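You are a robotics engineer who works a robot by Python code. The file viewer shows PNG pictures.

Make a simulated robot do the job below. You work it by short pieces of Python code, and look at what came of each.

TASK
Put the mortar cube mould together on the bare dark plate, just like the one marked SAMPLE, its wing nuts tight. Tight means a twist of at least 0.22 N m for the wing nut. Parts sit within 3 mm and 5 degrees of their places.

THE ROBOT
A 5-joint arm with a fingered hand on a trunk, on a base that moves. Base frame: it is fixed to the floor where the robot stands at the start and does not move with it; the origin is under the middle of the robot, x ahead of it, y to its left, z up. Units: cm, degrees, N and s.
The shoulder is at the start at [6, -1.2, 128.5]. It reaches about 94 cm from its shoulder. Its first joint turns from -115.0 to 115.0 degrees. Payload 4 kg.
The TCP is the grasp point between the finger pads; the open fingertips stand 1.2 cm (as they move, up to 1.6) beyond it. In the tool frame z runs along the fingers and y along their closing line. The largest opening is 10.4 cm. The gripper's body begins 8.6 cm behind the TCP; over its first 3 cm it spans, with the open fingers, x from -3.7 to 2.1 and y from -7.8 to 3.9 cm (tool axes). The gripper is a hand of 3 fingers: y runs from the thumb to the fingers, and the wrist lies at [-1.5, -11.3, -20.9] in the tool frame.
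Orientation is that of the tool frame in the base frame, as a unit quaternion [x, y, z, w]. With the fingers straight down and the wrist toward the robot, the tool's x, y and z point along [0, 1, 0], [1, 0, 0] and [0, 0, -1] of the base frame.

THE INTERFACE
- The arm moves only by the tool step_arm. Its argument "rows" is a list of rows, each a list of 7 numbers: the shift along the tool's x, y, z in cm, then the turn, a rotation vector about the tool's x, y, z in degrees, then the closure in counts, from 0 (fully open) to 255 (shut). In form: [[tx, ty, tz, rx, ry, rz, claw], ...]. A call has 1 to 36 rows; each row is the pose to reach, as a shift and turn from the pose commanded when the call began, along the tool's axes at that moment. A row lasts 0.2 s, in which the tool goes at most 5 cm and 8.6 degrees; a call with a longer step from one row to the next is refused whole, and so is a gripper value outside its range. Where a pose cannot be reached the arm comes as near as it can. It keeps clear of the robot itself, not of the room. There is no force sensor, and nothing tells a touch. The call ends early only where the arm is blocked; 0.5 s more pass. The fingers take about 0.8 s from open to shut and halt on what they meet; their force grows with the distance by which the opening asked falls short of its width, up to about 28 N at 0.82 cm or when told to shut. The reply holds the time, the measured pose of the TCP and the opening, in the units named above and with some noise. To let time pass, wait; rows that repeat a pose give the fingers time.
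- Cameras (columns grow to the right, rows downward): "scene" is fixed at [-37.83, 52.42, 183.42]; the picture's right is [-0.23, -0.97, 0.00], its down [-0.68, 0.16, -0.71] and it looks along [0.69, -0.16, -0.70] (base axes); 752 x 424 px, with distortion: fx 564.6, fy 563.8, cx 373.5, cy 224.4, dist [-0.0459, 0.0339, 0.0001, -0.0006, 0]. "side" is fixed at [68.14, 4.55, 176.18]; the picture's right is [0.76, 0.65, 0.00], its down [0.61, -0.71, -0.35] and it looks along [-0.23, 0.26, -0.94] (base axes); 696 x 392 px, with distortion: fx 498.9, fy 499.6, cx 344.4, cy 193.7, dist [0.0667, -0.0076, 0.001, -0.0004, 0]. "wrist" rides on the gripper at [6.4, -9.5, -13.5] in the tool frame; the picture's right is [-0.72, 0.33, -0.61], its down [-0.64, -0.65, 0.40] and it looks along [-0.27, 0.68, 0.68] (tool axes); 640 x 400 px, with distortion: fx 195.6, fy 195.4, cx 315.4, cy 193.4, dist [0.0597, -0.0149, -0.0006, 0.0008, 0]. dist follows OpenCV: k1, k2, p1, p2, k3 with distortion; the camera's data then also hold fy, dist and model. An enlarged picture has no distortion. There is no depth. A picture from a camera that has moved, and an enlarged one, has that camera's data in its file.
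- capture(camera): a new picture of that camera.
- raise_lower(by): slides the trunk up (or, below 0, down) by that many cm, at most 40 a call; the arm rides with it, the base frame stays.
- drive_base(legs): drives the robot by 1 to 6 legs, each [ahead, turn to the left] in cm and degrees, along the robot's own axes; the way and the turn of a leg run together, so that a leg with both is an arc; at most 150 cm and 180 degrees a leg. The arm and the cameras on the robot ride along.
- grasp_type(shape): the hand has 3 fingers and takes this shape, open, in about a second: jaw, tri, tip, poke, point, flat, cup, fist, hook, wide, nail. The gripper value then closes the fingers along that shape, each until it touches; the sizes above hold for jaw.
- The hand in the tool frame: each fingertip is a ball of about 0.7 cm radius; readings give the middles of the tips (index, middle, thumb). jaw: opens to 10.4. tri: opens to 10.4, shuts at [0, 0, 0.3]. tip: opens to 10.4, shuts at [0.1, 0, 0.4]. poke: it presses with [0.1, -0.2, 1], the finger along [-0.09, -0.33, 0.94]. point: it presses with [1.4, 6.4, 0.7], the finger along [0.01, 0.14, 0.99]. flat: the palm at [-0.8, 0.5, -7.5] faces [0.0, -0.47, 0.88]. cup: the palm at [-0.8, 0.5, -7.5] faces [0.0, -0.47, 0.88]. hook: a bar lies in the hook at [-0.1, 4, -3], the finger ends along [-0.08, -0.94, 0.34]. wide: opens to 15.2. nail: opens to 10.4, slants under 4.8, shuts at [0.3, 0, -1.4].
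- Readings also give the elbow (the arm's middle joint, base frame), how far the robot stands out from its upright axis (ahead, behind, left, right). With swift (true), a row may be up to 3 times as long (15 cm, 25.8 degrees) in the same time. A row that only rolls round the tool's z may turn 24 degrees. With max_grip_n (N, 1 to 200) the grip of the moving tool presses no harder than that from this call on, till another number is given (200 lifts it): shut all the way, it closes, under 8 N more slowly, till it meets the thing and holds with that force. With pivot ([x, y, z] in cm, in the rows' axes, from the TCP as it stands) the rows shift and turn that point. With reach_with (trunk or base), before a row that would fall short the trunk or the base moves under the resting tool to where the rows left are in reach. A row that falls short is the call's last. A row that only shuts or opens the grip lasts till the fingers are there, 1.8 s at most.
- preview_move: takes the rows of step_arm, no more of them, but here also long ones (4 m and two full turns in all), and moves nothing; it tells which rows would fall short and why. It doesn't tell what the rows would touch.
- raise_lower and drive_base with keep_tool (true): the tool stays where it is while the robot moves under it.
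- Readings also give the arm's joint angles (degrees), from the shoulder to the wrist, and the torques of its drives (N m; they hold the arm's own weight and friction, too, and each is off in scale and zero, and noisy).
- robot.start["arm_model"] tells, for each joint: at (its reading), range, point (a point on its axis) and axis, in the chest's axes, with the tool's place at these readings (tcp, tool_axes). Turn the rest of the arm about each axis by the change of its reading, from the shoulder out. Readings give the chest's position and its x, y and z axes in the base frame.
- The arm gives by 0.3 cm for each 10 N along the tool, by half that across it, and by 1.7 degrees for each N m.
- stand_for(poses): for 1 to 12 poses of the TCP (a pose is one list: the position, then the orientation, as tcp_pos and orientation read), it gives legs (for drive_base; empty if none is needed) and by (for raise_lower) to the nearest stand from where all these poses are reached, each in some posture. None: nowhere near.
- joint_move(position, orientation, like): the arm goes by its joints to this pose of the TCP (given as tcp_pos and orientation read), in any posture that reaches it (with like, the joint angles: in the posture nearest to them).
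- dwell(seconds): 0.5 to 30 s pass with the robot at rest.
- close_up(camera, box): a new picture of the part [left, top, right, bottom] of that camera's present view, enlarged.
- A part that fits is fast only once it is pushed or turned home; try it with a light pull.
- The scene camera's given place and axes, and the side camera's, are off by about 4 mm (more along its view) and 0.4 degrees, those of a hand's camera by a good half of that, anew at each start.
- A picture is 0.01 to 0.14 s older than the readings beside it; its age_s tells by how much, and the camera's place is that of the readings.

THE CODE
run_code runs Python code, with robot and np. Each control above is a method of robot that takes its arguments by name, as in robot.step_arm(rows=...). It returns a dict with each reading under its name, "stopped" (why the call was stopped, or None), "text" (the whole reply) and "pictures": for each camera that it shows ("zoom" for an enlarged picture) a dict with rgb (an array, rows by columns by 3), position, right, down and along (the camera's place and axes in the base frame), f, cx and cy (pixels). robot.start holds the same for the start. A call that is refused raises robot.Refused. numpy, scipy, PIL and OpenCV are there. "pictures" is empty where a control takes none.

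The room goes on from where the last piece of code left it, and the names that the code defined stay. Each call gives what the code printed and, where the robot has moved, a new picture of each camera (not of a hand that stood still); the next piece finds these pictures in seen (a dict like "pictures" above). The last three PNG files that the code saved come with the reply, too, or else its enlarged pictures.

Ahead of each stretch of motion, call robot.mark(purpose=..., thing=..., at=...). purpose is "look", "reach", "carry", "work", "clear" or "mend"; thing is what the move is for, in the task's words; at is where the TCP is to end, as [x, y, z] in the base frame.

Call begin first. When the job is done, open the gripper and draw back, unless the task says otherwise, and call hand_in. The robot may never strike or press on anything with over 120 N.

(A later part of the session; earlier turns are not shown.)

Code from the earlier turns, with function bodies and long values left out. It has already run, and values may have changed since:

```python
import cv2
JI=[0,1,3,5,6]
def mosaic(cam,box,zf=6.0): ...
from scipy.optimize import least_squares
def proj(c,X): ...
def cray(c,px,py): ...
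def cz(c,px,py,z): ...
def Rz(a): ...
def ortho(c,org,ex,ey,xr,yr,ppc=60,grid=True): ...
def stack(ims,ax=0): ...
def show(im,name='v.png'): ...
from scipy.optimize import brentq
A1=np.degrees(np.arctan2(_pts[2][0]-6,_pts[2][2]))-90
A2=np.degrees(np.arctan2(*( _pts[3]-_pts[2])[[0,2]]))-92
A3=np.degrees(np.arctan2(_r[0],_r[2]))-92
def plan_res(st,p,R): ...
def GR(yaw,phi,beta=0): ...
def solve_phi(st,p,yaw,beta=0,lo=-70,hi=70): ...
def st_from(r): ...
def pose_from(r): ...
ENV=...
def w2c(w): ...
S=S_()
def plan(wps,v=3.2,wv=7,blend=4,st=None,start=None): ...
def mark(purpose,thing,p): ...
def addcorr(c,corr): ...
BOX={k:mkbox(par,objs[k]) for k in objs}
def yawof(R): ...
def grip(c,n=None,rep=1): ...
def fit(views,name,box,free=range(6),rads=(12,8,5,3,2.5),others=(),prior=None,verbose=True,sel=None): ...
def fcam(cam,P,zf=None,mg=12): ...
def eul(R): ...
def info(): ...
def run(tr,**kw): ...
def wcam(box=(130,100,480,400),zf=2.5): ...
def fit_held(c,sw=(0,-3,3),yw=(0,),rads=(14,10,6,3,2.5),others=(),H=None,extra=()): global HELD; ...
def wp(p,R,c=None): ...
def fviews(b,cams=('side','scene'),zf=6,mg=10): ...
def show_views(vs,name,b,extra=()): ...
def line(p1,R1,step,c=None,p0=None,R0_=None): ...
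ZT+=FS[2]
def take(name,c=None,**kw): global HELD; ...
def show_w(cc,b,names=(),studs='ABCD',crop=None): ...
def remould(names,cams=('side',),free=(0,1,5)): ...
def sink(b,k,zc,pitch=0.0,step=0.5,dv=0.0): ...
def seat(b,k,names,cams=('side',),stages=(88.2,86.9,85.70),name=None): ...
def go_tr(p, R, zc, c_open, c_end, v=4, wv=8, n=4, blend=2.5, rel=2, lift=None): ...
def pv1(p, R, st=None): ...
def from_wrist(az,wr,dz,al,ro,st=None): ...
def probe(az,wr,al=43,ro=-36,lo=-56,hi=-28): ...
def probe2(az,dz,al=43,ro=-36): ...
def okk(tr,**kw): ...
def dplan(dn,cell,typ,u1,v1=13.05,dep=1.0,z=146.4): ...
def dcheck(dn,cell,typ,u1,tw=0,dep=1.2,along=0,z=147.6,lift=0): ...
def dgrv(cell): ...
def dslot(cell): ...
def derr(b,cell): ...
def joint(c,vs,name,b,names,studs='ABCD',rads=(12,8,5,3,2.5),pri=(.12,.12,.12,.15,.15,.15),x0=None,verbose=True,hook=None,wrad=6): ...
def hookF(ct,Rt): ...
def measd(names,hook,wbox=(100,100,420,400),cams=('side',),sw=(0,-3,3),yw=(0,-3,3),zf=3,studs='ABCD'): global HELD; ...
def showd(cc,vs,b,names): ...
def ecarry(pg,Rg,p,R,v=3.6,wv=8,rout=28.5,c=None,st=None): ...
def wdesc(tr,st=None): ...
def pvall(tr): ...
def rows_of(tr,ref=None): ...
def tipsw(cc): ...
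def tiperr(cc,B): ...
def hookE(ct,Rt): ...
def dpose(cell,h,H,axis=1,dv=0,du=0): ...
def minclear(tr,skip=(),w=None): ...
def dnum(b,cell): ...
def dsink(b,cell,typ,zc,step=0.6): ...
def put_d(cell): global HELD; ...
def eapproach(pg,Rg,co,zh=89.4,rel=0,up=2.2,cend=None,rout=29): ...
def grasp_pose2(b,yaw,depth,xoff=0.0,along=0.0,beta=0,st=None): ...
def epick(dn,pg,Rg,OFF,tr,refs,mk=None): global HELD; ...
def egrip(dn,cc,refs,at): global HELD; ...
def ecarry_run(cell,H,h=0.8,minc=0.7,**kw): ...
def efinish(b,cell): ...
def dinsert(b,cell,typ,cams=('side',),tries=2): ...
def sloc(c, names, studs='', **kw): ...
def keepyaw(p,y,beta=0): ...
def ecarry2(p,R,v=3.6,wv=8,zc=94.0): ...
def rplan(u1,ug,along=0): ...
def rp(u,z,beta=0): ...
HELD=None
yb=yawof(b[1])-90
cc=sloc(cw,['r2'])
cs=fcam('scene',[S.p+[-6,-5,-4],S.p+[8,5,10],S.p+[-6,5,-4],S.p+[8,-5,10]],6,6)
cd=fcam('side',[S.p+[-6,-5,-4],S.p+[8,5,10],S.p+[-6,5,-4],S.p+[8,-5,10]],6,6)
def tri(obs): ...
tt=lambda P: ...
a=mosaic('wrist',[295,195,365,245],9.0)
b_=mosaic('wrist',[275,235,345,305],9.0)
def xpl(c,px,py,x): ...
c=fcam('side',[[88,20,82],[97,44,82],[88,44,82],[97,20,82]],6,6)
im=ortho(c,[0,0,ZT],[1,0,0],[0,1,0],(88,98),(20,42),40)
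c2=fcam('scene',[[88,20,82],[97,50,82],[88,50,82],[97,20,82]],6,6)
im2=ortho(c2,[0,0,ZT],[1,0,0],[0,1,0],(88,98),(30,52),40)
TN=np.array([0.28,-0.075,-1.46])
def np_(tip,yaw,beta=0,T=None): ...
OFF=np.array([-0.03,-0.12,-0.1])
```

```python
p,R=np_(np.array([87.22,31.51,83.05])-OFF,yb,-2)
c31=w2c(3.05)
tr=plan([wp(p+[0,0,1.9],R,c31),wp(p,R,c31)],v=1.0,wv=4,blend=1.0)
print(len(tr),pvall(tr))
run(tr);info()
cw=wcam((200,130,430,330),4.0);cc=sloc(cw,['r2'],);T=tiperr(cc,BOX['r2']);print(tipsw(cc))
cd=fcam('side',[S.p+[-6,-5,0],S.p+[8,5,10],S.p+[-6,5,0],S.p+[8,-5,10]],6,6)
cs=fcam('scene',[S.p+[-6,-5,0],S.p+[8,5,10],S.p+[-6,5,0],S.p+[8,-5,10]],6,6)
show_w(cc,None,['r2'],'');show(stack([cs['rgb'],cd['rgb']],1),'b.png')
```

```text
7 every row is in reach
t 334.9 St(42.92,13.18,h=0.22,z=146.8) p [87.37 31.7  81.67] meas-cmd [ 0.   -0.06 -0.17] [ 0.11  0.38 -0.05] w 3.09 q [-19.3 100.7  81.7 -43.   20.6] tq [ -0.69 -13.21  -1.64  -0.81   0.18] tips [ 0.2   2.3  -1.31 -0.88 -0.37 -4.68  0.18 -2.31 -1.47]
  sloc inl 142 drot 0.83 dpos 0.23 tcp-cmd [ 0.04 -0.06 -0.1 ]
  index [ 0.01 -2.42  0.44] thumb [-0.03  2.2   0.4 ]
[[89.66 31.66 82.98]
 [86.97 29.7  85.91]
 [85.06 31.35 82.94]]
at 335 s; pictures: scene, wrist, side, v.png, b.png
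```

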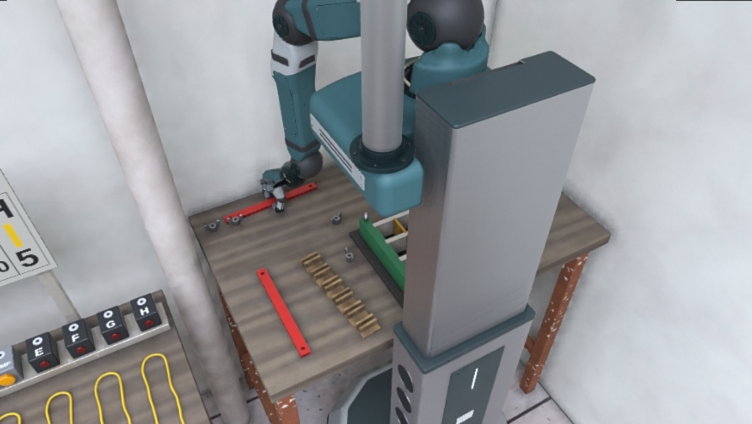

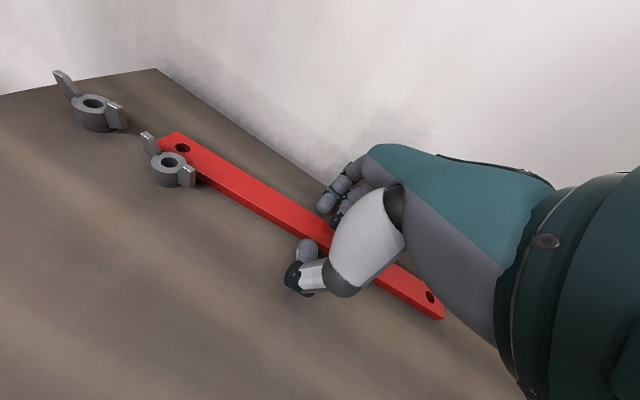

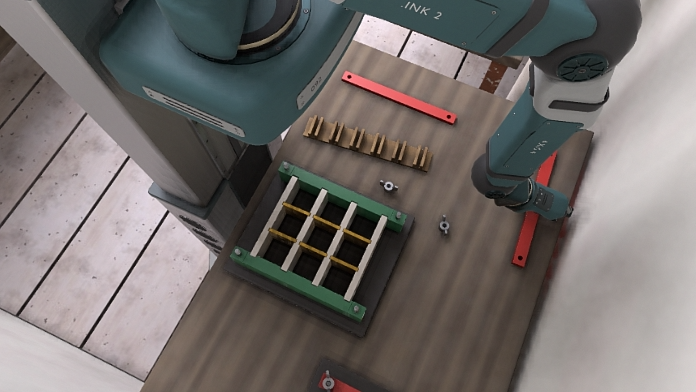

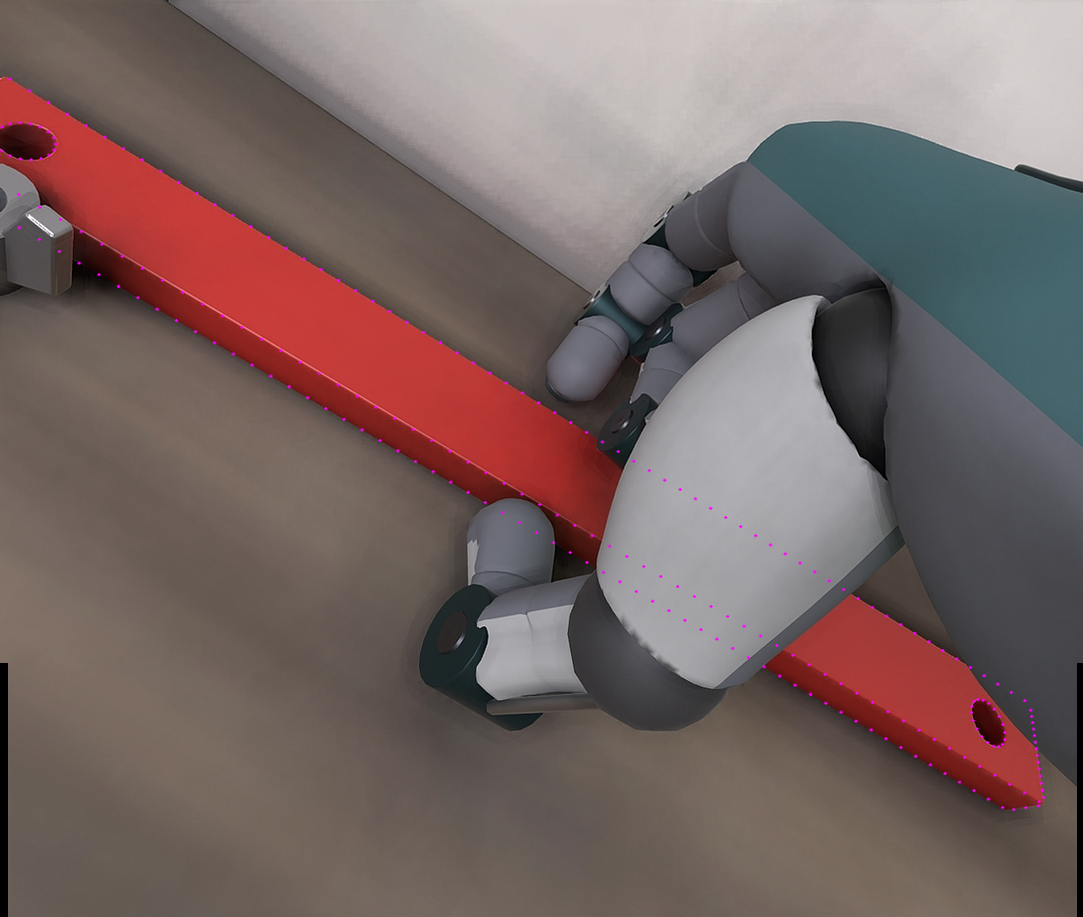

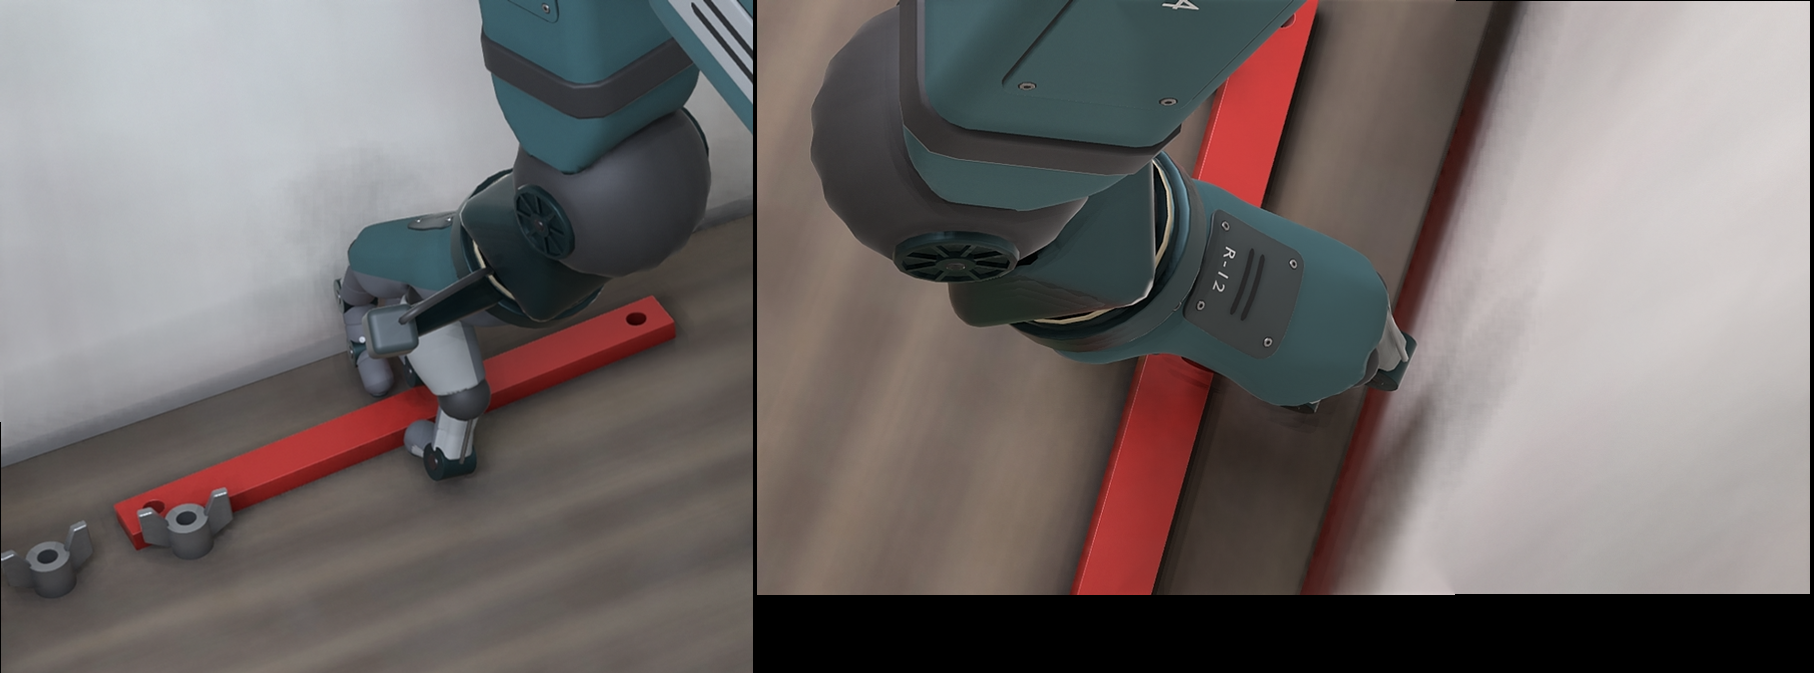

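```python
def tq(): return np.array(S.r['joint torques'])[JI]
t0=tq()
for dz in(0.15,0.1,0.1,0.1):
    run([(S.p+[-0.0,0,-dz],S.R,S.c)]);info()
    if tq()[1]-t0[1]>0.9: break
cw=wcam((200,130,430,330),4.0);cc=sloc(cw,['r2'],);T=tiperr(cc,BOX['r2']);print(tipsw(cc))
```

```text
t 335.4 St(42.92,13.19,h=0.22,z=146.8) p [87.37 31.7  81.52] meas-cmd [ 0.04  0.09 -0.04] [ 0.1   0.39 -0.14] w 3.09 q [-19.4 100.9  81.5 -43.   20.6] tq [ -0.41 -12.65  -2.13  -0.76   0.13] tips [ 0.2   2.3  -1.31 -0.88 -0.37 -4.68  0.18 -2.31 -1.47]
t 335.8 St(42.92,13.19,h=0.22,z=146.8) p [87.37 31.7  81.42] meas-cmd [-0.05  0.03 -0.07] [ 0.1   0.39 -0.14] w 3.09 q [-19.4 101.1  81.3 -43.   20.6] tq [ -0.73 -12.99  -1.71  -0.53   0.13] tips [ 0.2   2.3  -1.31 -0.88 -0.37 -4.68  0.18 -2.31 -1.47]
t 336.1 St(42.92,13.18,h=0.22,z=146.8) p [87.37 31.7  81.32] meas-cmd [-0.06  0.04  0.01] [0.01 0.3  0.01] w 3.09 q [-19.4 101.1  81.2 -42.9  20.7] tq [ -0.7  -11.92  -2.11  -0.49   0.12] tips [ 0.2   2.3  -1.31 -0.88 -0.37 -4.68  0.23 -2.28 -1.55]
  sloc inl 138 drot 0.64 dpos 0.23 tcp-cmd [ 0.04 -0.02  0.06]
  index [ 0.05 -2.42  0.25] thumb [0.04 2.17 0.31]
[[89.66 31.7  82.79]
 [86.97 29.75 85.73]
 [85.08 31.43 82.85]]
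at 336 s; pictures: scene, wrist, side, 1913_zoom.png, 1914_zoom.png, 1915_zoom.png
```

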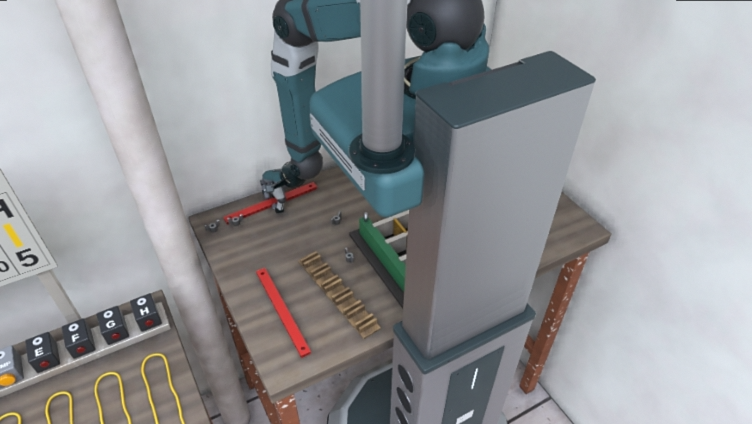

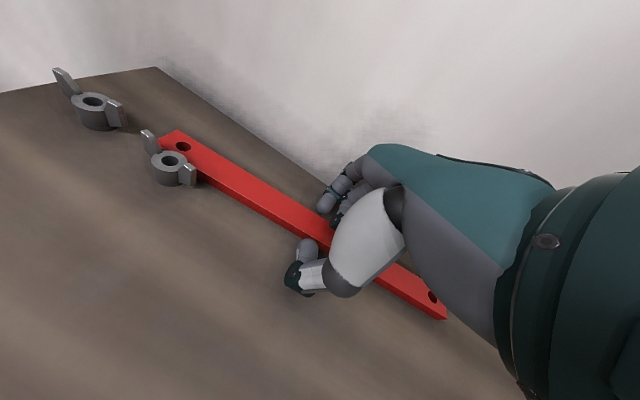

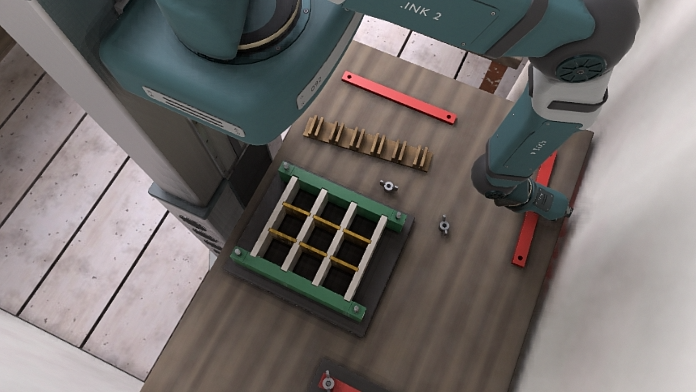

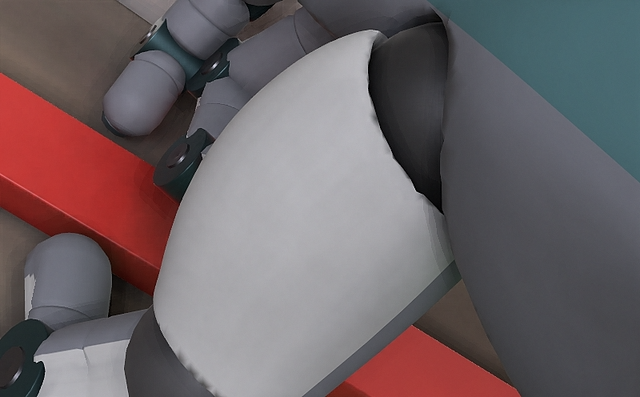

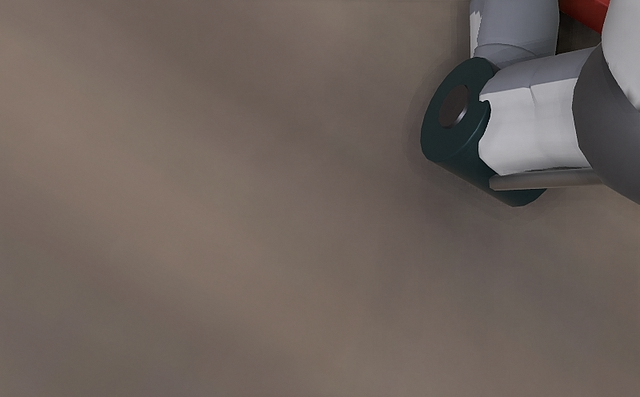

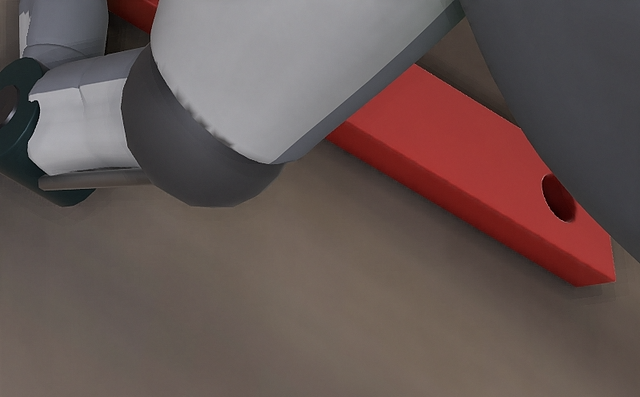

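```python
run([(S.p+[-0.1,0,0],S.R,w2c(2.7))],max_grip_n=6)
grip(255,6);info()
cw=wcam((200,130,430,330),4.0)
vs=fviews(BOX['r2']);b=fit(vs,'r2',BOX['r2']);print(b[0],eul(b[1]));BOX['r2']=b
cc=sloc(cw,['r2'],);T=tiperr(cc,BOX['r2']);print(tipsw(cc))
show_w(cc,None,['r2'],'')
```

```text
t 337.9 St(42.91,13.18,h=0.22,z=146.8) p [87.27 31.7  81.32] meas-cmd [-0.17  0.06  0.07] [0.03 0.46 0.03] w 1.83 q [-19.5 101.2  81.3 -43.   20.7] tq [ -0.51 -12.22  -1.68  -0.57   0.07] tips [ 0.27  1.65 -1.43 -0.92 -0.36 -5.06  0.19 -1.67 -1.6 ]
 fit r2 [ 0.   -0.   -0.    0.03 -0.51  0.01] sd [0.   0.01 0.01 0.06 0.3  0.03] n [168, 174] med 0.13 inl 340
[87.25 31.51 82.54] [93.31  0.   -0.51]
  sloc inl 119 drot 1.26 dpos 0.19 tcp-cmd [ 0.01 -0.03 -0.02]
  index [ 0.09 -1.62  0.28] thumb [-0.02  1.7   0.29]
[[88.86 31.69 82.83]
 [86.8  29.6  86.  ]
 [85.55 31.4  82.81]]
at 338 s; pictures: scene, wrist, side, v.png
```

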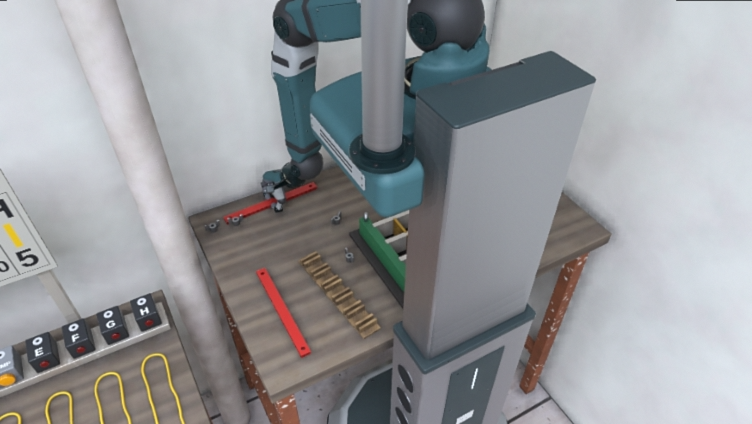

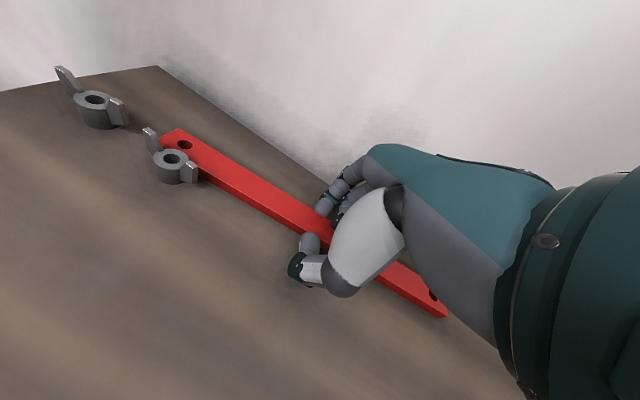

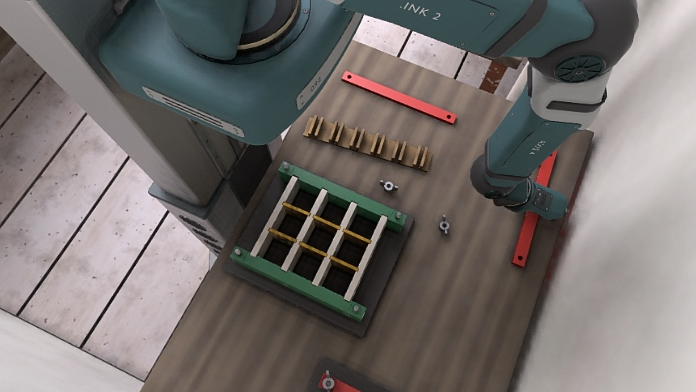

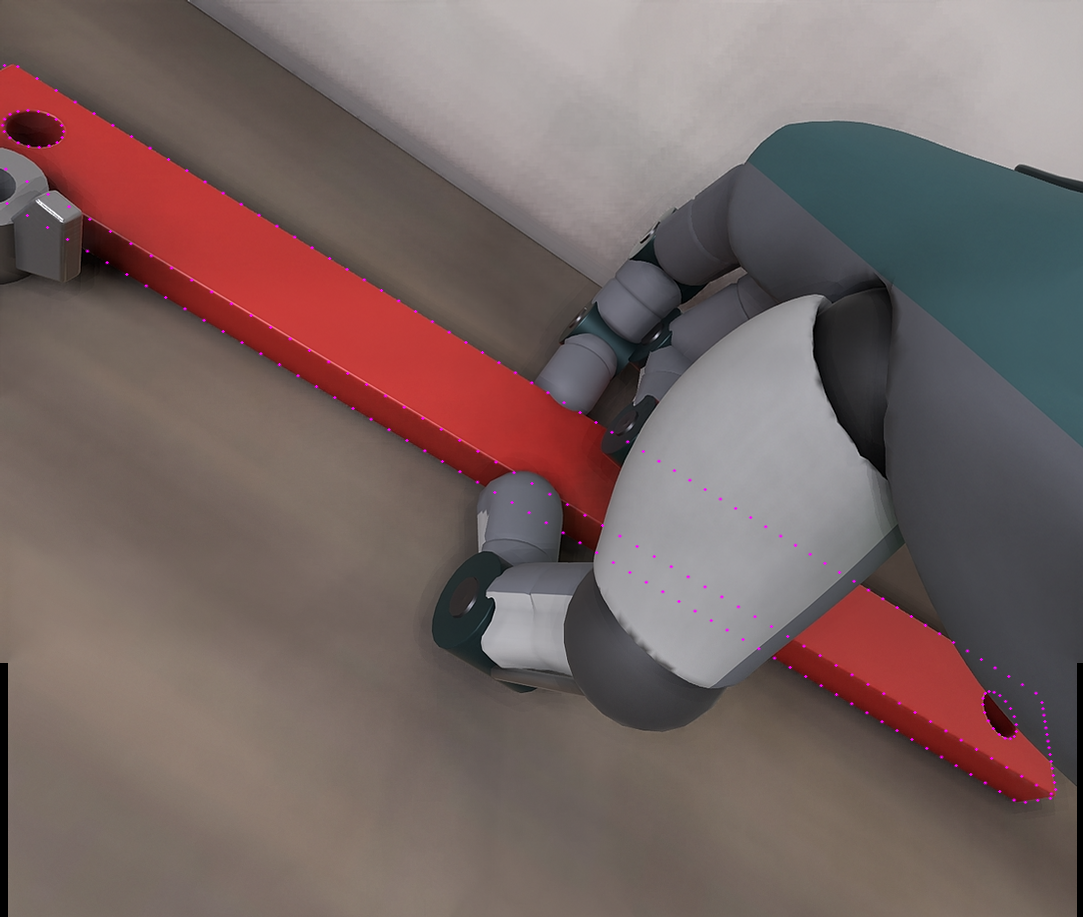

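```python
take('r2');mark('carry','red bar',[52.57,-2.73,87.5])
tq0=tq()
run(line(S.p+[0.1,0,1.6],S.R,0.8));info()
b0=(S.p+S.R@HELD[1],S.R@HELD[2],HELD[3]);vs=fviews(b0);b=fit(vs,'r2',b0,rads=(20,12,8,5,3,2.5));print(b0[0],b[0],eul(b[1]))
cw=wcam((200,130,430,330),4.0);bw=fit_held(cw);print((tipsw(cw)-bw[0])@bw[1])
show_w(cw,bw,[],'');show_views(vs,'r2',b) if False else None
```

```text
t 339.0 St(42.91,13.18,h=0.22,z=146.8) p [87.37 31.7  82.92] meas-cmd [-0.05  0.03  0.13] [ 0.09  0.22 -0.07] w 1.46 q [-19.4  98.3  84.8 -43.8  20.6] tq [ -0.84 -12.68  -1.7   -0.67   0.17] tips [ 0.42  1.15 -1.58 -0.88 -0.35 -5.82  0.32 -1.41 -1.74]
 fit r2 [-0.29 -0.04 -0.45 -0.13  1.05 -0.46] sd [0.01 0.01 0.01 0.11 0.78 0.05] n [104, 62] med 0.22 inl 167
[87.35 31.51 84.14] [87.06 31.48 83.68] [92.85  0.08  0.54]
 fit r2 [-0.03 -0.05  0.03  0.13  1.25  0.34] sd [0.02 0.05 0.03 0.29 0.61 0.22] n [49] med 0.10 inl 52
  held: pos [86.43 30.51 84.77] ypr [97.41 -7.42 15.35] in tool [-0.79 -0.83 -2.13] slip [16.39  6.83 -1.14]
[[ 1.12 -2.09  0.21]
 [-0.49  0.67  3.63]
 [ 1.18  0.4  -0.42]]
at 339 s; pictures: scene, wrist, side, v.png
```

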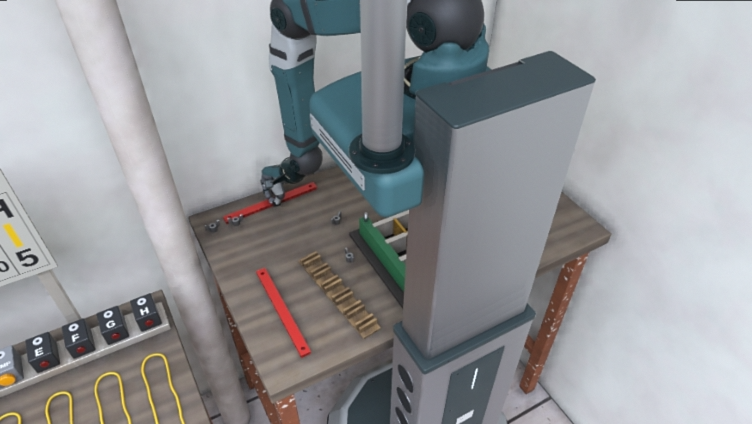

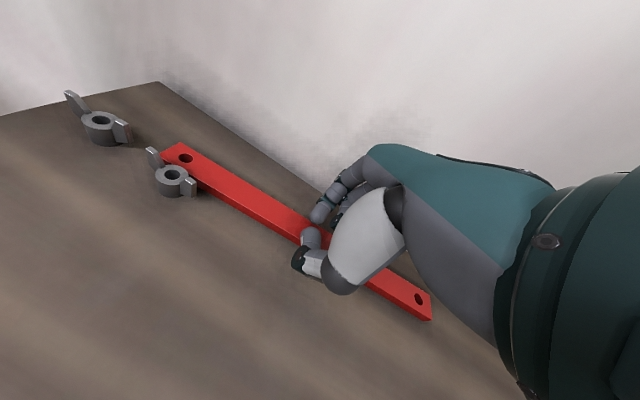

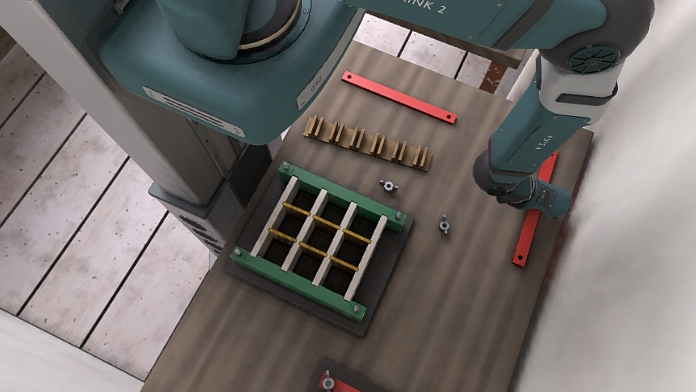

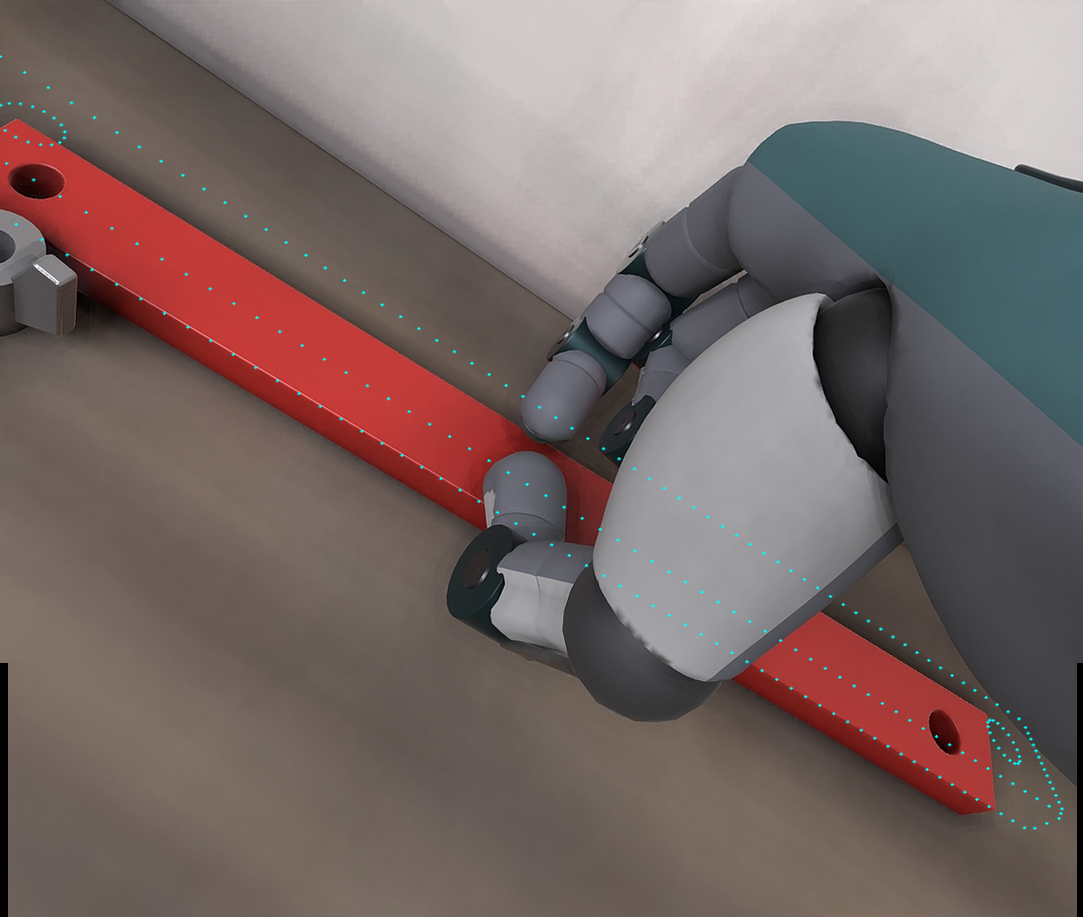

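```python
HELD=None
b0=(np.array([87.25,31.51,82.54]),Rz(93.3),(25.96,2.19,0.91));vs=fviews(b0);b=fit(vs,'r2',b0,free=(0,1,5));BOX['r2']=b;print(b[0],eul(b[1]))
r=robot.capture(camera='wrist');print(r['text'][:400])
L=S.log;print(len(L));print([(l['time_s'],l['grip_width']) for l in L[-8:]])
q=np.radians([np.array(l['joint angles'])[JI] for l in L]);t=np.array([np.array(l['joint torques'])[JI] for l in L]);tm=np.array([l['time_s'] for l in L]);gw=np.array([l['grip_width'] for l in L])
print(robot.start['arm_model'])
```

```text
fit r2 [ 0.08  0.07 -0.41] sd [0.   0.01 0.02] n [168, 161] med 0.17 inl 323
[87.33 31.58 82.54] [92.89  0.    0.  ]
taken
176
[(333.0, 3.42), (334.9, 3.09), (335.4, 3.09), (335.8, 3.09), (336.1, 3.09), (336.8, 2.75), (337.9, 1.83), (339.0, 1.46)]
{'at': [-4.05, 148.35, 0.0, 52.6, 0.0, -115.04, 5.72], 'range': [[-112.0, 112.0], [-18.0, 155.0], [0.0, 0.0], [2.0, 147.0], [0.0, 0.0], [-115.0, 115.0], [-172.0, 172.0]], 'point': [[6.0, -0.01, -9.99], [6.0, -0.01, 0.01], [11.33, 0.37, -8.66], [20.59, 1.02, -30.84], [20.03, 0.99, -42.78], [11.43, 0.38, -65.3], [18.39, 0.87, -64.8]], 'axis': [[0.0, 0.0001, -1.0], [-0.0706, 0.9975, 0.0001], [0.0, 0.0, 0.0], [-0.0706, 0.9975, 0.0001], [0.0, 0.0, 0.0], [-0.0706, 0.9975, 0.0001], [0.995, 0.0704, 0.0715]], 'slides': [False, False, False, False, False, False, False], 'tcp': [34.96, 3.9, -66.97], 'tool_axes': [[-0.0774, 0.992, 0.0995], [0.5477, -0.0411, 0.8356], [0.8331, 0.1192, -0.5402]]}
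at 339 s; pictures: 1952_zoom.png, 1953_zoom.png, 1954_zoom.png
```

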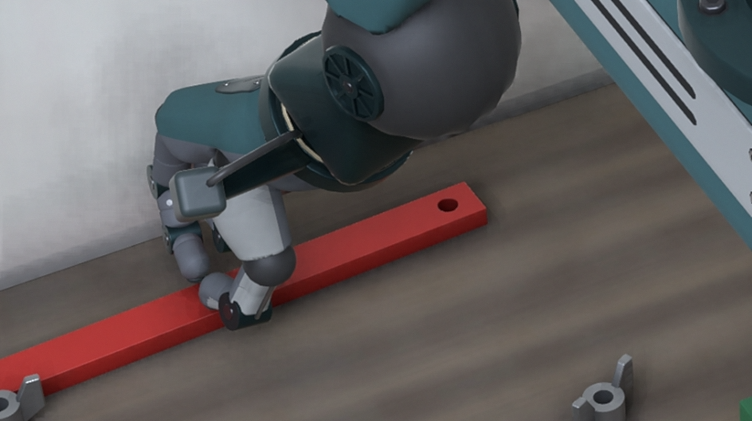

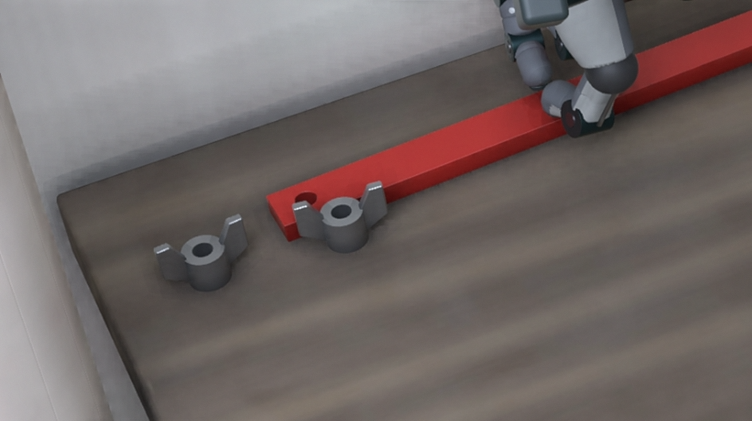

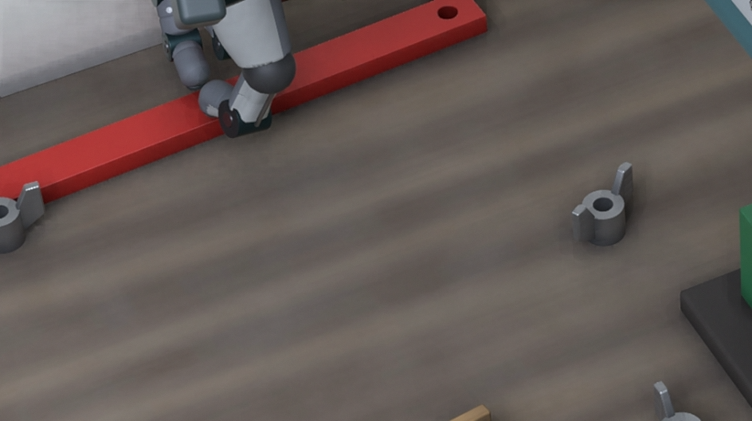

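```python
qd=np.degrees(q)
a1=np.radians(qd[:,1]+A1);a2=np.radians(qd[:,1]+qd[:,2]+A2);a3=np.radians(qd[:,1]+qd[:,2]+qd[:,3]+A3)
rho=[]
for l in L:
    s=st_from(l);p,R=pose_from(l);rho.append(np.hypot(*(p-s.J)[:2]))
rho=np.array(rho)/100
X=np.stack([np.sin(a1),np.cos(a1),np.sin(a2),np.cos(a2),np.sin(a3),np.cos(a3),np.ones(len(L)),np.cos(a3)*np.cos(q[:,4]),np.sin(a3)*np.cos(q[:,4])],1)
sol=least_squares(lambda x:X@x-t[:,1],np.zeros(9),loss='soft_l1',f_scale=0.2);res=t[:,1]-X@sol.x
for i in range(0,len(L)):
    if i<75 or i>160: print(i,tm[i],gw[i],L[i].get('shape'),'rho %.2f res %.2f  F %.1f'%(rho[i],res[i],-res[i]/rho[i]),'z %.1f'%L[i]['tcp_pos'][2])
```

```text
0 2.9 4.39 jaw rho 0.18 res 0.62  F -3.5 z 78.1
1 5.7 4.32 jaw rho 0.18 res -0.05  F 0.3 z 97.0
2 9.0 4.32 jaw rho 0.17 res -0.28  F 1.6 z 97.0
3 12.3 4.32 jaw rho 0.60 res 0.06  F -0.1 z 90.2
4 14.3 4.32 jaw rho 0.57 res -0.25  F 0.4 z 85.5
5 16.0 1.55 jaw rho 0.57 res 0.44  F -0.8 z 85.7
6 17.3 3.94 jaw rho 0.57 res 0.05  F -0.1 z 85.7
7 18.6 3.98 jaw rho 0.56 res -0.34  F 0.6 z 85.6
8 20.1 1.9 jaw rho 0.56 res 0.57  F -1.0 z 85.5
9 21.8 1.52 jaw rho 0.56 res -1.86  F 3.3 z 93.1
10 28.8 1.51 jaw rho 0.24 res -0.52  F 2.1 z 95.2
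11 31.6 1.52 jaw rho 0.21 res -0.37  F 1.8 z 89.3
12 32.8 1.53 jaw rho 0.20 res 0.24  F -1.2 z 87.0
13 34.8 1.53 jaw rho 0.20 res -0.30  F 1.5 z 97.1
14 37.1 1.53 jaw rho 0.20 res 0.14  F -0.7 z 97.2
15 40.1 1.52 jaw rho 0.18 res -0.27  F 1.5 z 95.3
16 42.4 1.52 jaw rho 0.18 res -0.21  F 1.1 z 93.0
17 44.9 1.43 jaw rho 0.18 res -0.25  F 1.3 z 86.8
18 46.6 2.8 jaw rho 0.19 res 0.04  F -0.2 z 86.8
19 48.9 4.28 jaw rho 0.19 res 1.17  F -6.3 z 96.2
20 52.8 4.28 jaw rho 0.33 res 0.70  F -2.1 z 99.1
21 58.3 4.28 jaw rho 0.33 res 0.30  F -0.9 z 99.1
22 61.0 4.28 jaw rho 0.59 res -0.36  F 0.6 z 89.8
23 62.2 4.28 jaw rho 0.59 res -0.17  F 0.3 z 85.7
24 63.7 1.68 jaw rho 0.59 res 0.04  F -0.1 z 85.7
25 65.6 1.28 jaw rho 0.58 res -2.15  F 3.7 z 94.5
26 69.9 1.19 jaw rho 0.37 res 0.07  F -0.2 z 104.0
27 74.2 1.24 jaw rho 0.20 res -0.03  F 0.2 z 97.2
28 76.6 1.14 jaw rho 0.20 res 0.02  F -0.1 z 97.3
29 77.7 1.18 jaw rho 0.20 res 0.13  F -0.7 z 97.4
30 81.6 1.19 jaw rho 0.12 res 0.47  F -3.9 z 87.4
31 82.8 4.4 jaw rho 0.12 res 0.77  F -6.6 z 87.3
32 89.5 4.4 jaw rho 0.19 res -0.57  F 3.1 z 94.2
33 90.8 4.4 jaw rho 0.19 res 0.38  F -2.1 z 94.3
34 91.9 4.4 jaw rho 0.18 res -0.34  F 1.8 z 90.7
35 93.0 4.4 jaw rho 0.19 res 0.07  F -0.4 z 86.7
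36 94.5 1.97 jaw rho 0.19 res -0.57  F 3.0 z 86.7
37 96.5 1.39 jaw rho 0.19 res 0.61  F -3.3 z 95.8
38 97.4 1.39 jaw rho 0.18 res 0.12  F -0.7 z 95.8
39 99.4 6.14 jaw rho 0.11 res -0.27  F 2.4 z 87.8
40 100.6 6.15 jaw rho 0.12 res -0.12  F 1.0 z 84.7
41 102.1 4.06 jaw rho 0.12 res 0.21  F -1.8 z 84.7
42 103.2 4.15 jaw rho 0.12 res -0.29  F 2.5 z 86.0
43 107.7 4.26 jaw rho 0.25 res -0.28  F 1.1 z 95.9
44 108.8 4.26 jaw rho 0.25 res -0.29  F 1.2 z 94.5
45 110.3 4.26 jaw rho 0.24 res -1.02  F 4.2 z 93.1
46 113.2 4.21 jaw rho 0.19 res 0.11  F -0.6 z 93.2
47 114.1 4.24 jaw rho 0.19 res -0.35  F 1.9 z 93.0
48 115.3 4.24 jaw rho 0.19 res 0.25  F -1.4 z 91.9
49 116.7 6.03 jaw rho 0.19 res 2.56  F -13.7 z 90.2
50 118.4 4.92 jaw rho 0.22 res 0.64  F -2.9 z 89.8
51 122.9 3.02 jaw rho 0.29 res 0.31  F -1.1 z 89.4
52 124.0 3.02 jaw rho 0.30 res -0.19  F 0.7 z 85.8
53 125.5 0.79 jaw rho 0.30 res -0.59  F 2.0 z 85.8
54 126.9 0.68 jaw rho 0.29 res -0.46  F 1.5 z 88.8
55 128.7 0.65 jaw rho 0.25 res -0.22  F 0.9 z 95.5
56 130.8 0.65 jaw rho 0.25 res 0.25  F -1.0 z 95.7
57 131.8 0.65 jaw rho 0.25 res -0.37  F 1.5 z 92.4
58 132.7 0.71 jaw rho 0.25 res -0.14  F 0.6 z 92.2
59 134.0 0.68 jaw rho 0.25 res -0.41  F 1.6 z 91.5
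60 135.7 0.78 jaw rho 0.25 res 3.91  F -15.6 z 87.7
61 138.4 0.0 jaw rho 0.26 res 0.34  F -1.3 z 93.9
62 140.2 0.0 jaw rho 0.26 res -0.02  F 0.1 z 91.0
63 143.3 3.1 jaw rho 0.58 res 0.61  F -1.0 z 89.4
64 144.5 3.1 jaw rho 0.58 res 0.01  F -0.0 z 85.2
65 146.2 0.74 jaw rho 0.58 res -0.15  F 0.3 z 85.2
66 147.6 0.64 jaw rho 0.58 res -0.52  F 0.9 z 88.4
67 150.1 0.66 jaw rho 0.43 res -0.61  F 1.4 z 92.9
68 151.6 0.69 jaw rho 0.43 res 1.13  F -2.6 z 91.5
69 152.7 0.7 jaw rho 0.43 res 0.38  F -0.9 z 91.8
70 153.6 0.71 jaw rho 0.43 res -0.24  F 0.6 z 92.3
71 155.1 0.71 jaw rho 0.43 res -0.02  F 0.0 z 90.9
72 156.5 0.71 jaw rho 0.43 res -0.56  F 1.3 z 89.2
73 158.3 0.63 jaw rho 0.43 res -0.98  F 2.3 z 87.7
74 159.5 0.62 jaw rho 0.43 res 0.10  F -0.2 z 86.5
161 320.2 10.36 tip rho 0.46 res 0.14  F -0.3 z 87.3
162 322.1 10.36 tip rho 0.47 res 0.25  F -0.5 z 83.3
163 325.0 2.1 tip rho 0.48 res -0.51  F 1.1 z 83.3
164 327.6 2.03 tip rho 0.49 res 0.76  F -1.6 z 83.2
165 329.1 0.87 tip rho 0.49 res 0.14  F -0.3 z 84.3
166 330.2 3.99 tip rho 0.47 res 0.38  F -0.8 z 85.6
167 331.1 9.08 nail rho 0.47 res 0.10  F -0.2 z 85.5
168 333.0 3.42 nail rho 0.47 res 0.16  F -0.3 z 85.5
169 334.9 3.09 nail rho 0.48 res -0.54  F 1.1 z 81.5
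170 335.4 3.09 nail rho 0.48 res -0.00  F 0.0 z 81.5
171 335.8 3.09 nail rho 0.48 res -0.36  F 0.7 z 81.3
172 336.1 3.09 nail rho 0.48 res 0.72  F -1.5 z 81.3
173 336.8 2.75 nail rho 0.48 res 0.49  F -1.0 z 81.4
174 337.9 1.83 nail rho 0.48 res 0.39  F -0.8 z 81.4
175 339.0 1.46 nail rho 0.48 res 0.13  F -0.3 z 83.0
at 339 s; pictures: none, as the robot has not moved
```

```python
for i in (160,161,162,163,164,165,166,167,168,169,172,173,174,175):
    l=L[i];p,R=pose_from(l);T=np.array(l['fingertips']);print(i,l['time_s'],l['shape'],l['grip_width'],T[0],T[2],'gap %.2f'%(np.linalg.norm(T[0]-T[2])-1.5),'z',(p+T[[0,2]]@R.T)[:,2]-ZT,np.array(l['joint torques'])[JI])
print({k:np.round(BOX[k][2],2) for k in ('g1','e1','d0')})
a=mosaic('wrist',[300,200,350,240],12.0)
cs=fcam('scene',[S.p+[-3,-2,0],S.p+[4,2,4],S.p+[-3,2,0],S.p+[4,-2,4]],6,2)
show(stack([a['rgb'],cv2.resize(cs['rgb'],None,fx=1.5,fy=1.5)],1),'a.png')
```

```text
160 319.3 jaw 10.39 [0.7  5.87 0.34] [-0.06 -5.89  0.27] gap 10.28 z [5.1 5. ] [ -0.43 -12.79  -0.67  -0.83   0.08]
161 320.2 tip 10.36 [0.09 5.85 0.3 ] [-0.06 -5.89  0.27] gap 10.24 z [4.99 5.01] [ -0.56 -12.71  -1.16  -0.74   0.11]
162 322.1 tip 10.36 [-0.01  5.78  0.29] [-0.06 -5.89  0.27] gap 10.17 z [0.98 1.01] [ -0.6  -12.42  -1.92  -0.73   0.13]
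163 325.0 tip 2.1 [0.25 1.41 0.35] [ 0.06 -1.69  0.13] gap 1.61 z [0.91 1.08] [ -0.12 -13.43  -2.38  -0.79   0.01]
164 327.6 tip 2.03 [0.17 1.34 0.31] [ 0.06 -1.69  0.13] gap 1.54 z [0.9  0.97] [ -0.2  -12.05  -2.06  -0.48  -0.01]
165 329.1 tip 0.87 [0.12 0.67 0.29] [ 0.   -0.86  0.11] gap 0.05 z [2.04 2.14] [ -0.42 -12.8   -1.91  -0.71   0.11]
166 330.2 tip 3.99 [0.05 2.72 0.35] [ 0.08 -2.69  0.28] gap 3.91 z [3.16 3.24] [ -0.75 -12.63  -1.15  -0.79   0.16]
167 331.1 nail 9.08 [-0.01  5.71  0.21] [ 0.08 -5.75  0.12] gap 9.96 z [3.22 3.36] [ -0.37 -12.89  -1.5   -0.73   0.13]
168 333.0 nail 3.42 [ 0.18  2.37 -1.38] [ 0.16 -2.52 -1.55] gap 3.39 z [4.82 5.  ] [ -0.48 -12.83  -1.45  -0.72   0.1 ]
169 334.9 nail 3.09 [ 0.2   2.3  -1.31] [ 0.18 -2.31 -1.47] gap 3.11 z [0.81 0.83] [ -0.69 -13.21  -1.64  -0.81   0.18]
172 336.1 nail 3.09 [ 0.2   2.3  -1.31] [ 0.23 -2.28 -1.55] gap 3.09 z [0.64 0.75] [ -0.7  -11.92  -2.11  -0.49   0.12]
173 336.8 nail 2.75 [ 0.3   1.95 -1.51] [ 0.25 -2.   -1.57] gap 2.45 z [0.9  0.84] [ -0.4  -12.13  -2.41  -0.72   0.11]
174 337.9 nail 1.83 [ 0.27  1.65 -1.43] [ 0.19 -1.67 -1.6 ] gap 1.83 z [0.81 0.87] [ -0.51 -12.22  -1.68  -0.57   0.07]
175 339.0 nail 1.46 [ 0.42  1.15 -1.58] [ 0.32 -1.41 -1.74] gap 1.07 z [2.64 2.69] [ -0.84 -12.68  -1.7   -0.67   0.17]
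{'g1': array([25.95,  2.19,  4.89]), 'e1': array([16.93,  1.18,  4.89]), 'd0': array([5.44, 0.58, 4.89])}
at 339 s; pictures: none, as the robot has not moved
```

```python
mark('mend','red bar',[87.35,31.7,81.0])
yb=yawof(BOX['r2'][1])-90
pc=np.array([87.38,31.75,80.95]);ph=solve_phi(S.st,pc,yb,-2);R=GR(yb,ph,-2)
c29=w2c(2.95)
tr=[(S.p,R,c29),(S.p+[0,0,-0.1],R,c29)]+[(np.array([*pc[:2],z]),R,c29) for z in(82.5,82.0,81.55,81.3,81.15)]
run(tr,max_grip_n=14);info()
cw=wcam((200,130,430,330),4.0);cc=sloc(cw,['r2'],);T=tiperr(cc,BOX['r2'])
show_w(cc,None,['r2'],'')
```

```text
t 341.1 St(42.90,13.16,h=0.22,z=146.9) p [87.38 31.75 81.15] meas-cmd [-0.05  0.09  0.22] [ 0.1   0.12 -0.09] w 2.93 q [-19.5 101.4  81.1 -43.2  21.3] tq [ -0.84 -11.71  -1.93  -0.3    0.02] tips [ 0.16  2.18 -1.28 -0.87 -0.45 -4.72  0.17 -2.17 -1.67]
  sloc inl 126 drot 0.73 dpos 0.29 tcp-cmd [-0.02 -0.03  0.19]
  index [-0.01 -2.16  0.17] thumb [-0.08  2.21  0.37]
at 341 s; pictures: scene, wrist, side, v.png
```

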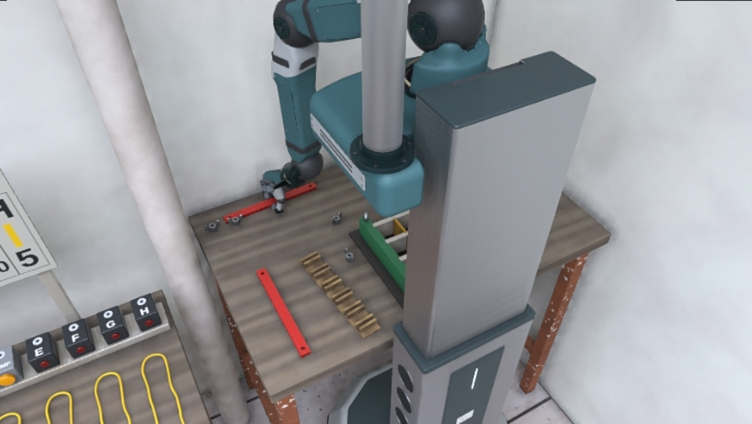

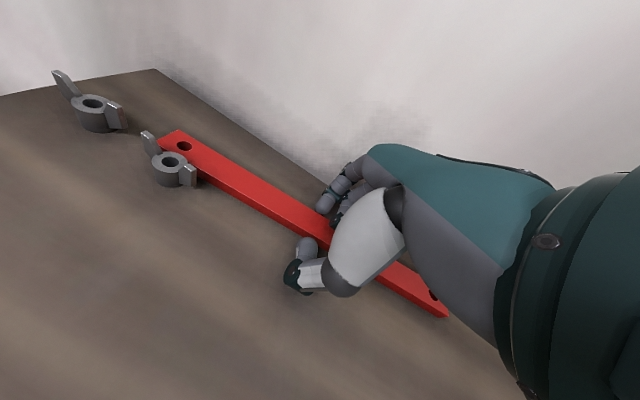

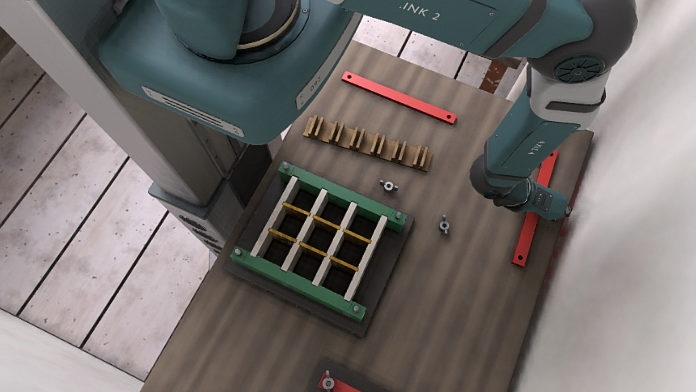

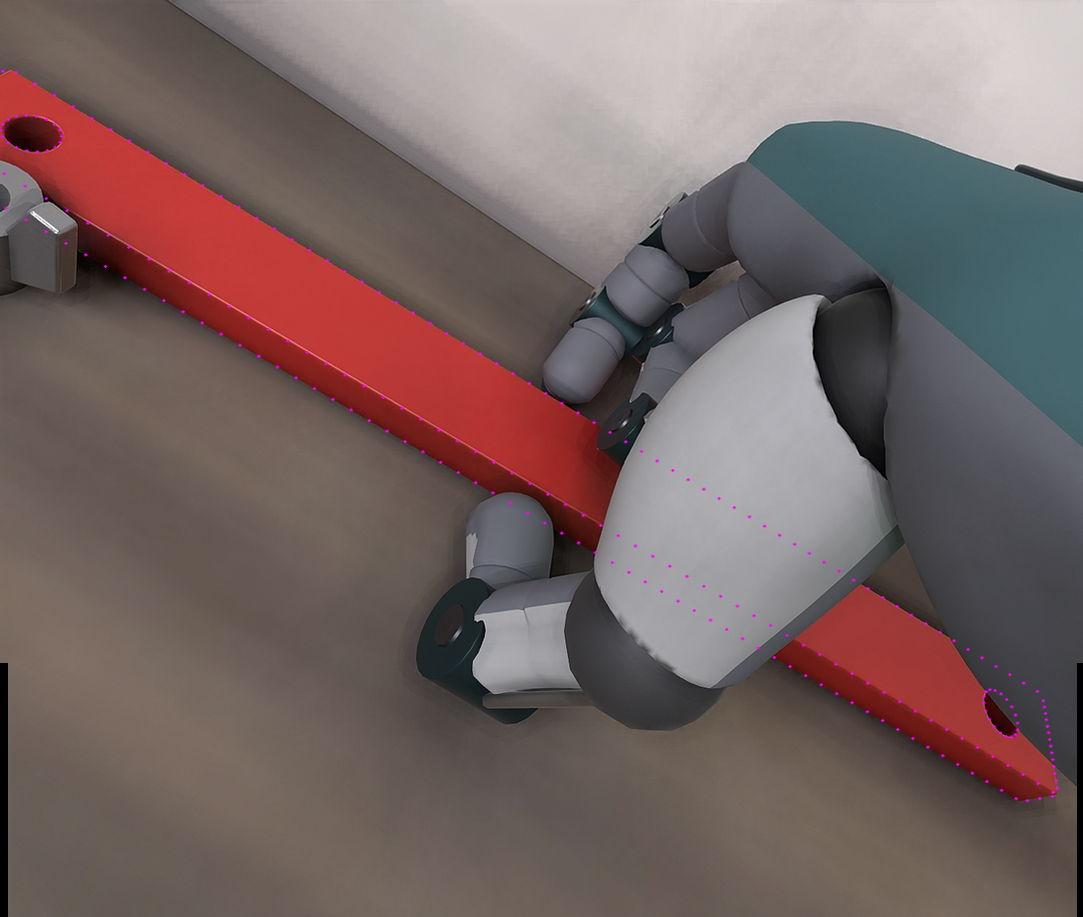

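```python
cz_=wcam((270,225,340,305),8.0);cz_=addcorr(cz_,np.zeros(6)) if False else cz_
im=cz_['rgb'].copy()
tp_,tR_=cz_['tp'],cz_['tR']
def ttw(c,px,py,x):
    o,d=cray(c,px,py);o=c['tR'].T@(o-c['tp']);d=c['tR'].T@d;return o+d*(x-o[0])/d[0]
for x in(0.9,1.0,1.1,1.2): 
    h=ttw(cc,449,626,x);print(x,h,'height',(cc['tp']+cc['tR']@h)[2]-ZT)
h=ttw(cc,449,626,1.1)
for xx,col in((1.1,(255,255,0)),(-0.75,(0,255,255))):
    P=tp_+np.array([[xx,h[1]+0.9*np.cos(a),h[2]+0.9*np.sin(a)] for a in np.linspace(0,6.28,60)])@tR_.T
    for q_ in proj(cz_,P): cv2.circle(im,tuple(q_.astype(int)),1,col,-1)
    print(xx,'lowest',(cc['tp']+np.array([[xx,h[1]+0.9*np.cos(a),h[2]+0.9*np.sin(a)] for a in np.linspace(0,6.28,60)])@cc['tR'].T)[:,2].min()-ZT)
t=tipsw(cz_)[2];q_=proj(cz_,t[None])[0];rr=0.8*np.linalg.norm(proj(cz_,(t+cz_['R'][0]*0.1)[None])[0]-q_)/0.1;cv2.circle(im,tuple(q_.astype(int)),int(rr),(255,255,0),1)
show(im,'a.png')
```

```text
0.9 [ 0.9  -4.32 -1.83] height 1.0657422790420128
1.0 [ 1.   -4.41 -2.04] height 1.288539518346326
1.1 [ 1.1  -4.5  -2.25] height 1.5113367576506391
1.2 [ 1.2  -4.59 -2.46] height 1.7341339969549523
1.1 lowest 0.636152127939269
-0.75 lowest 0.20598418896716453
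at 341 s; pictures: a.png
```

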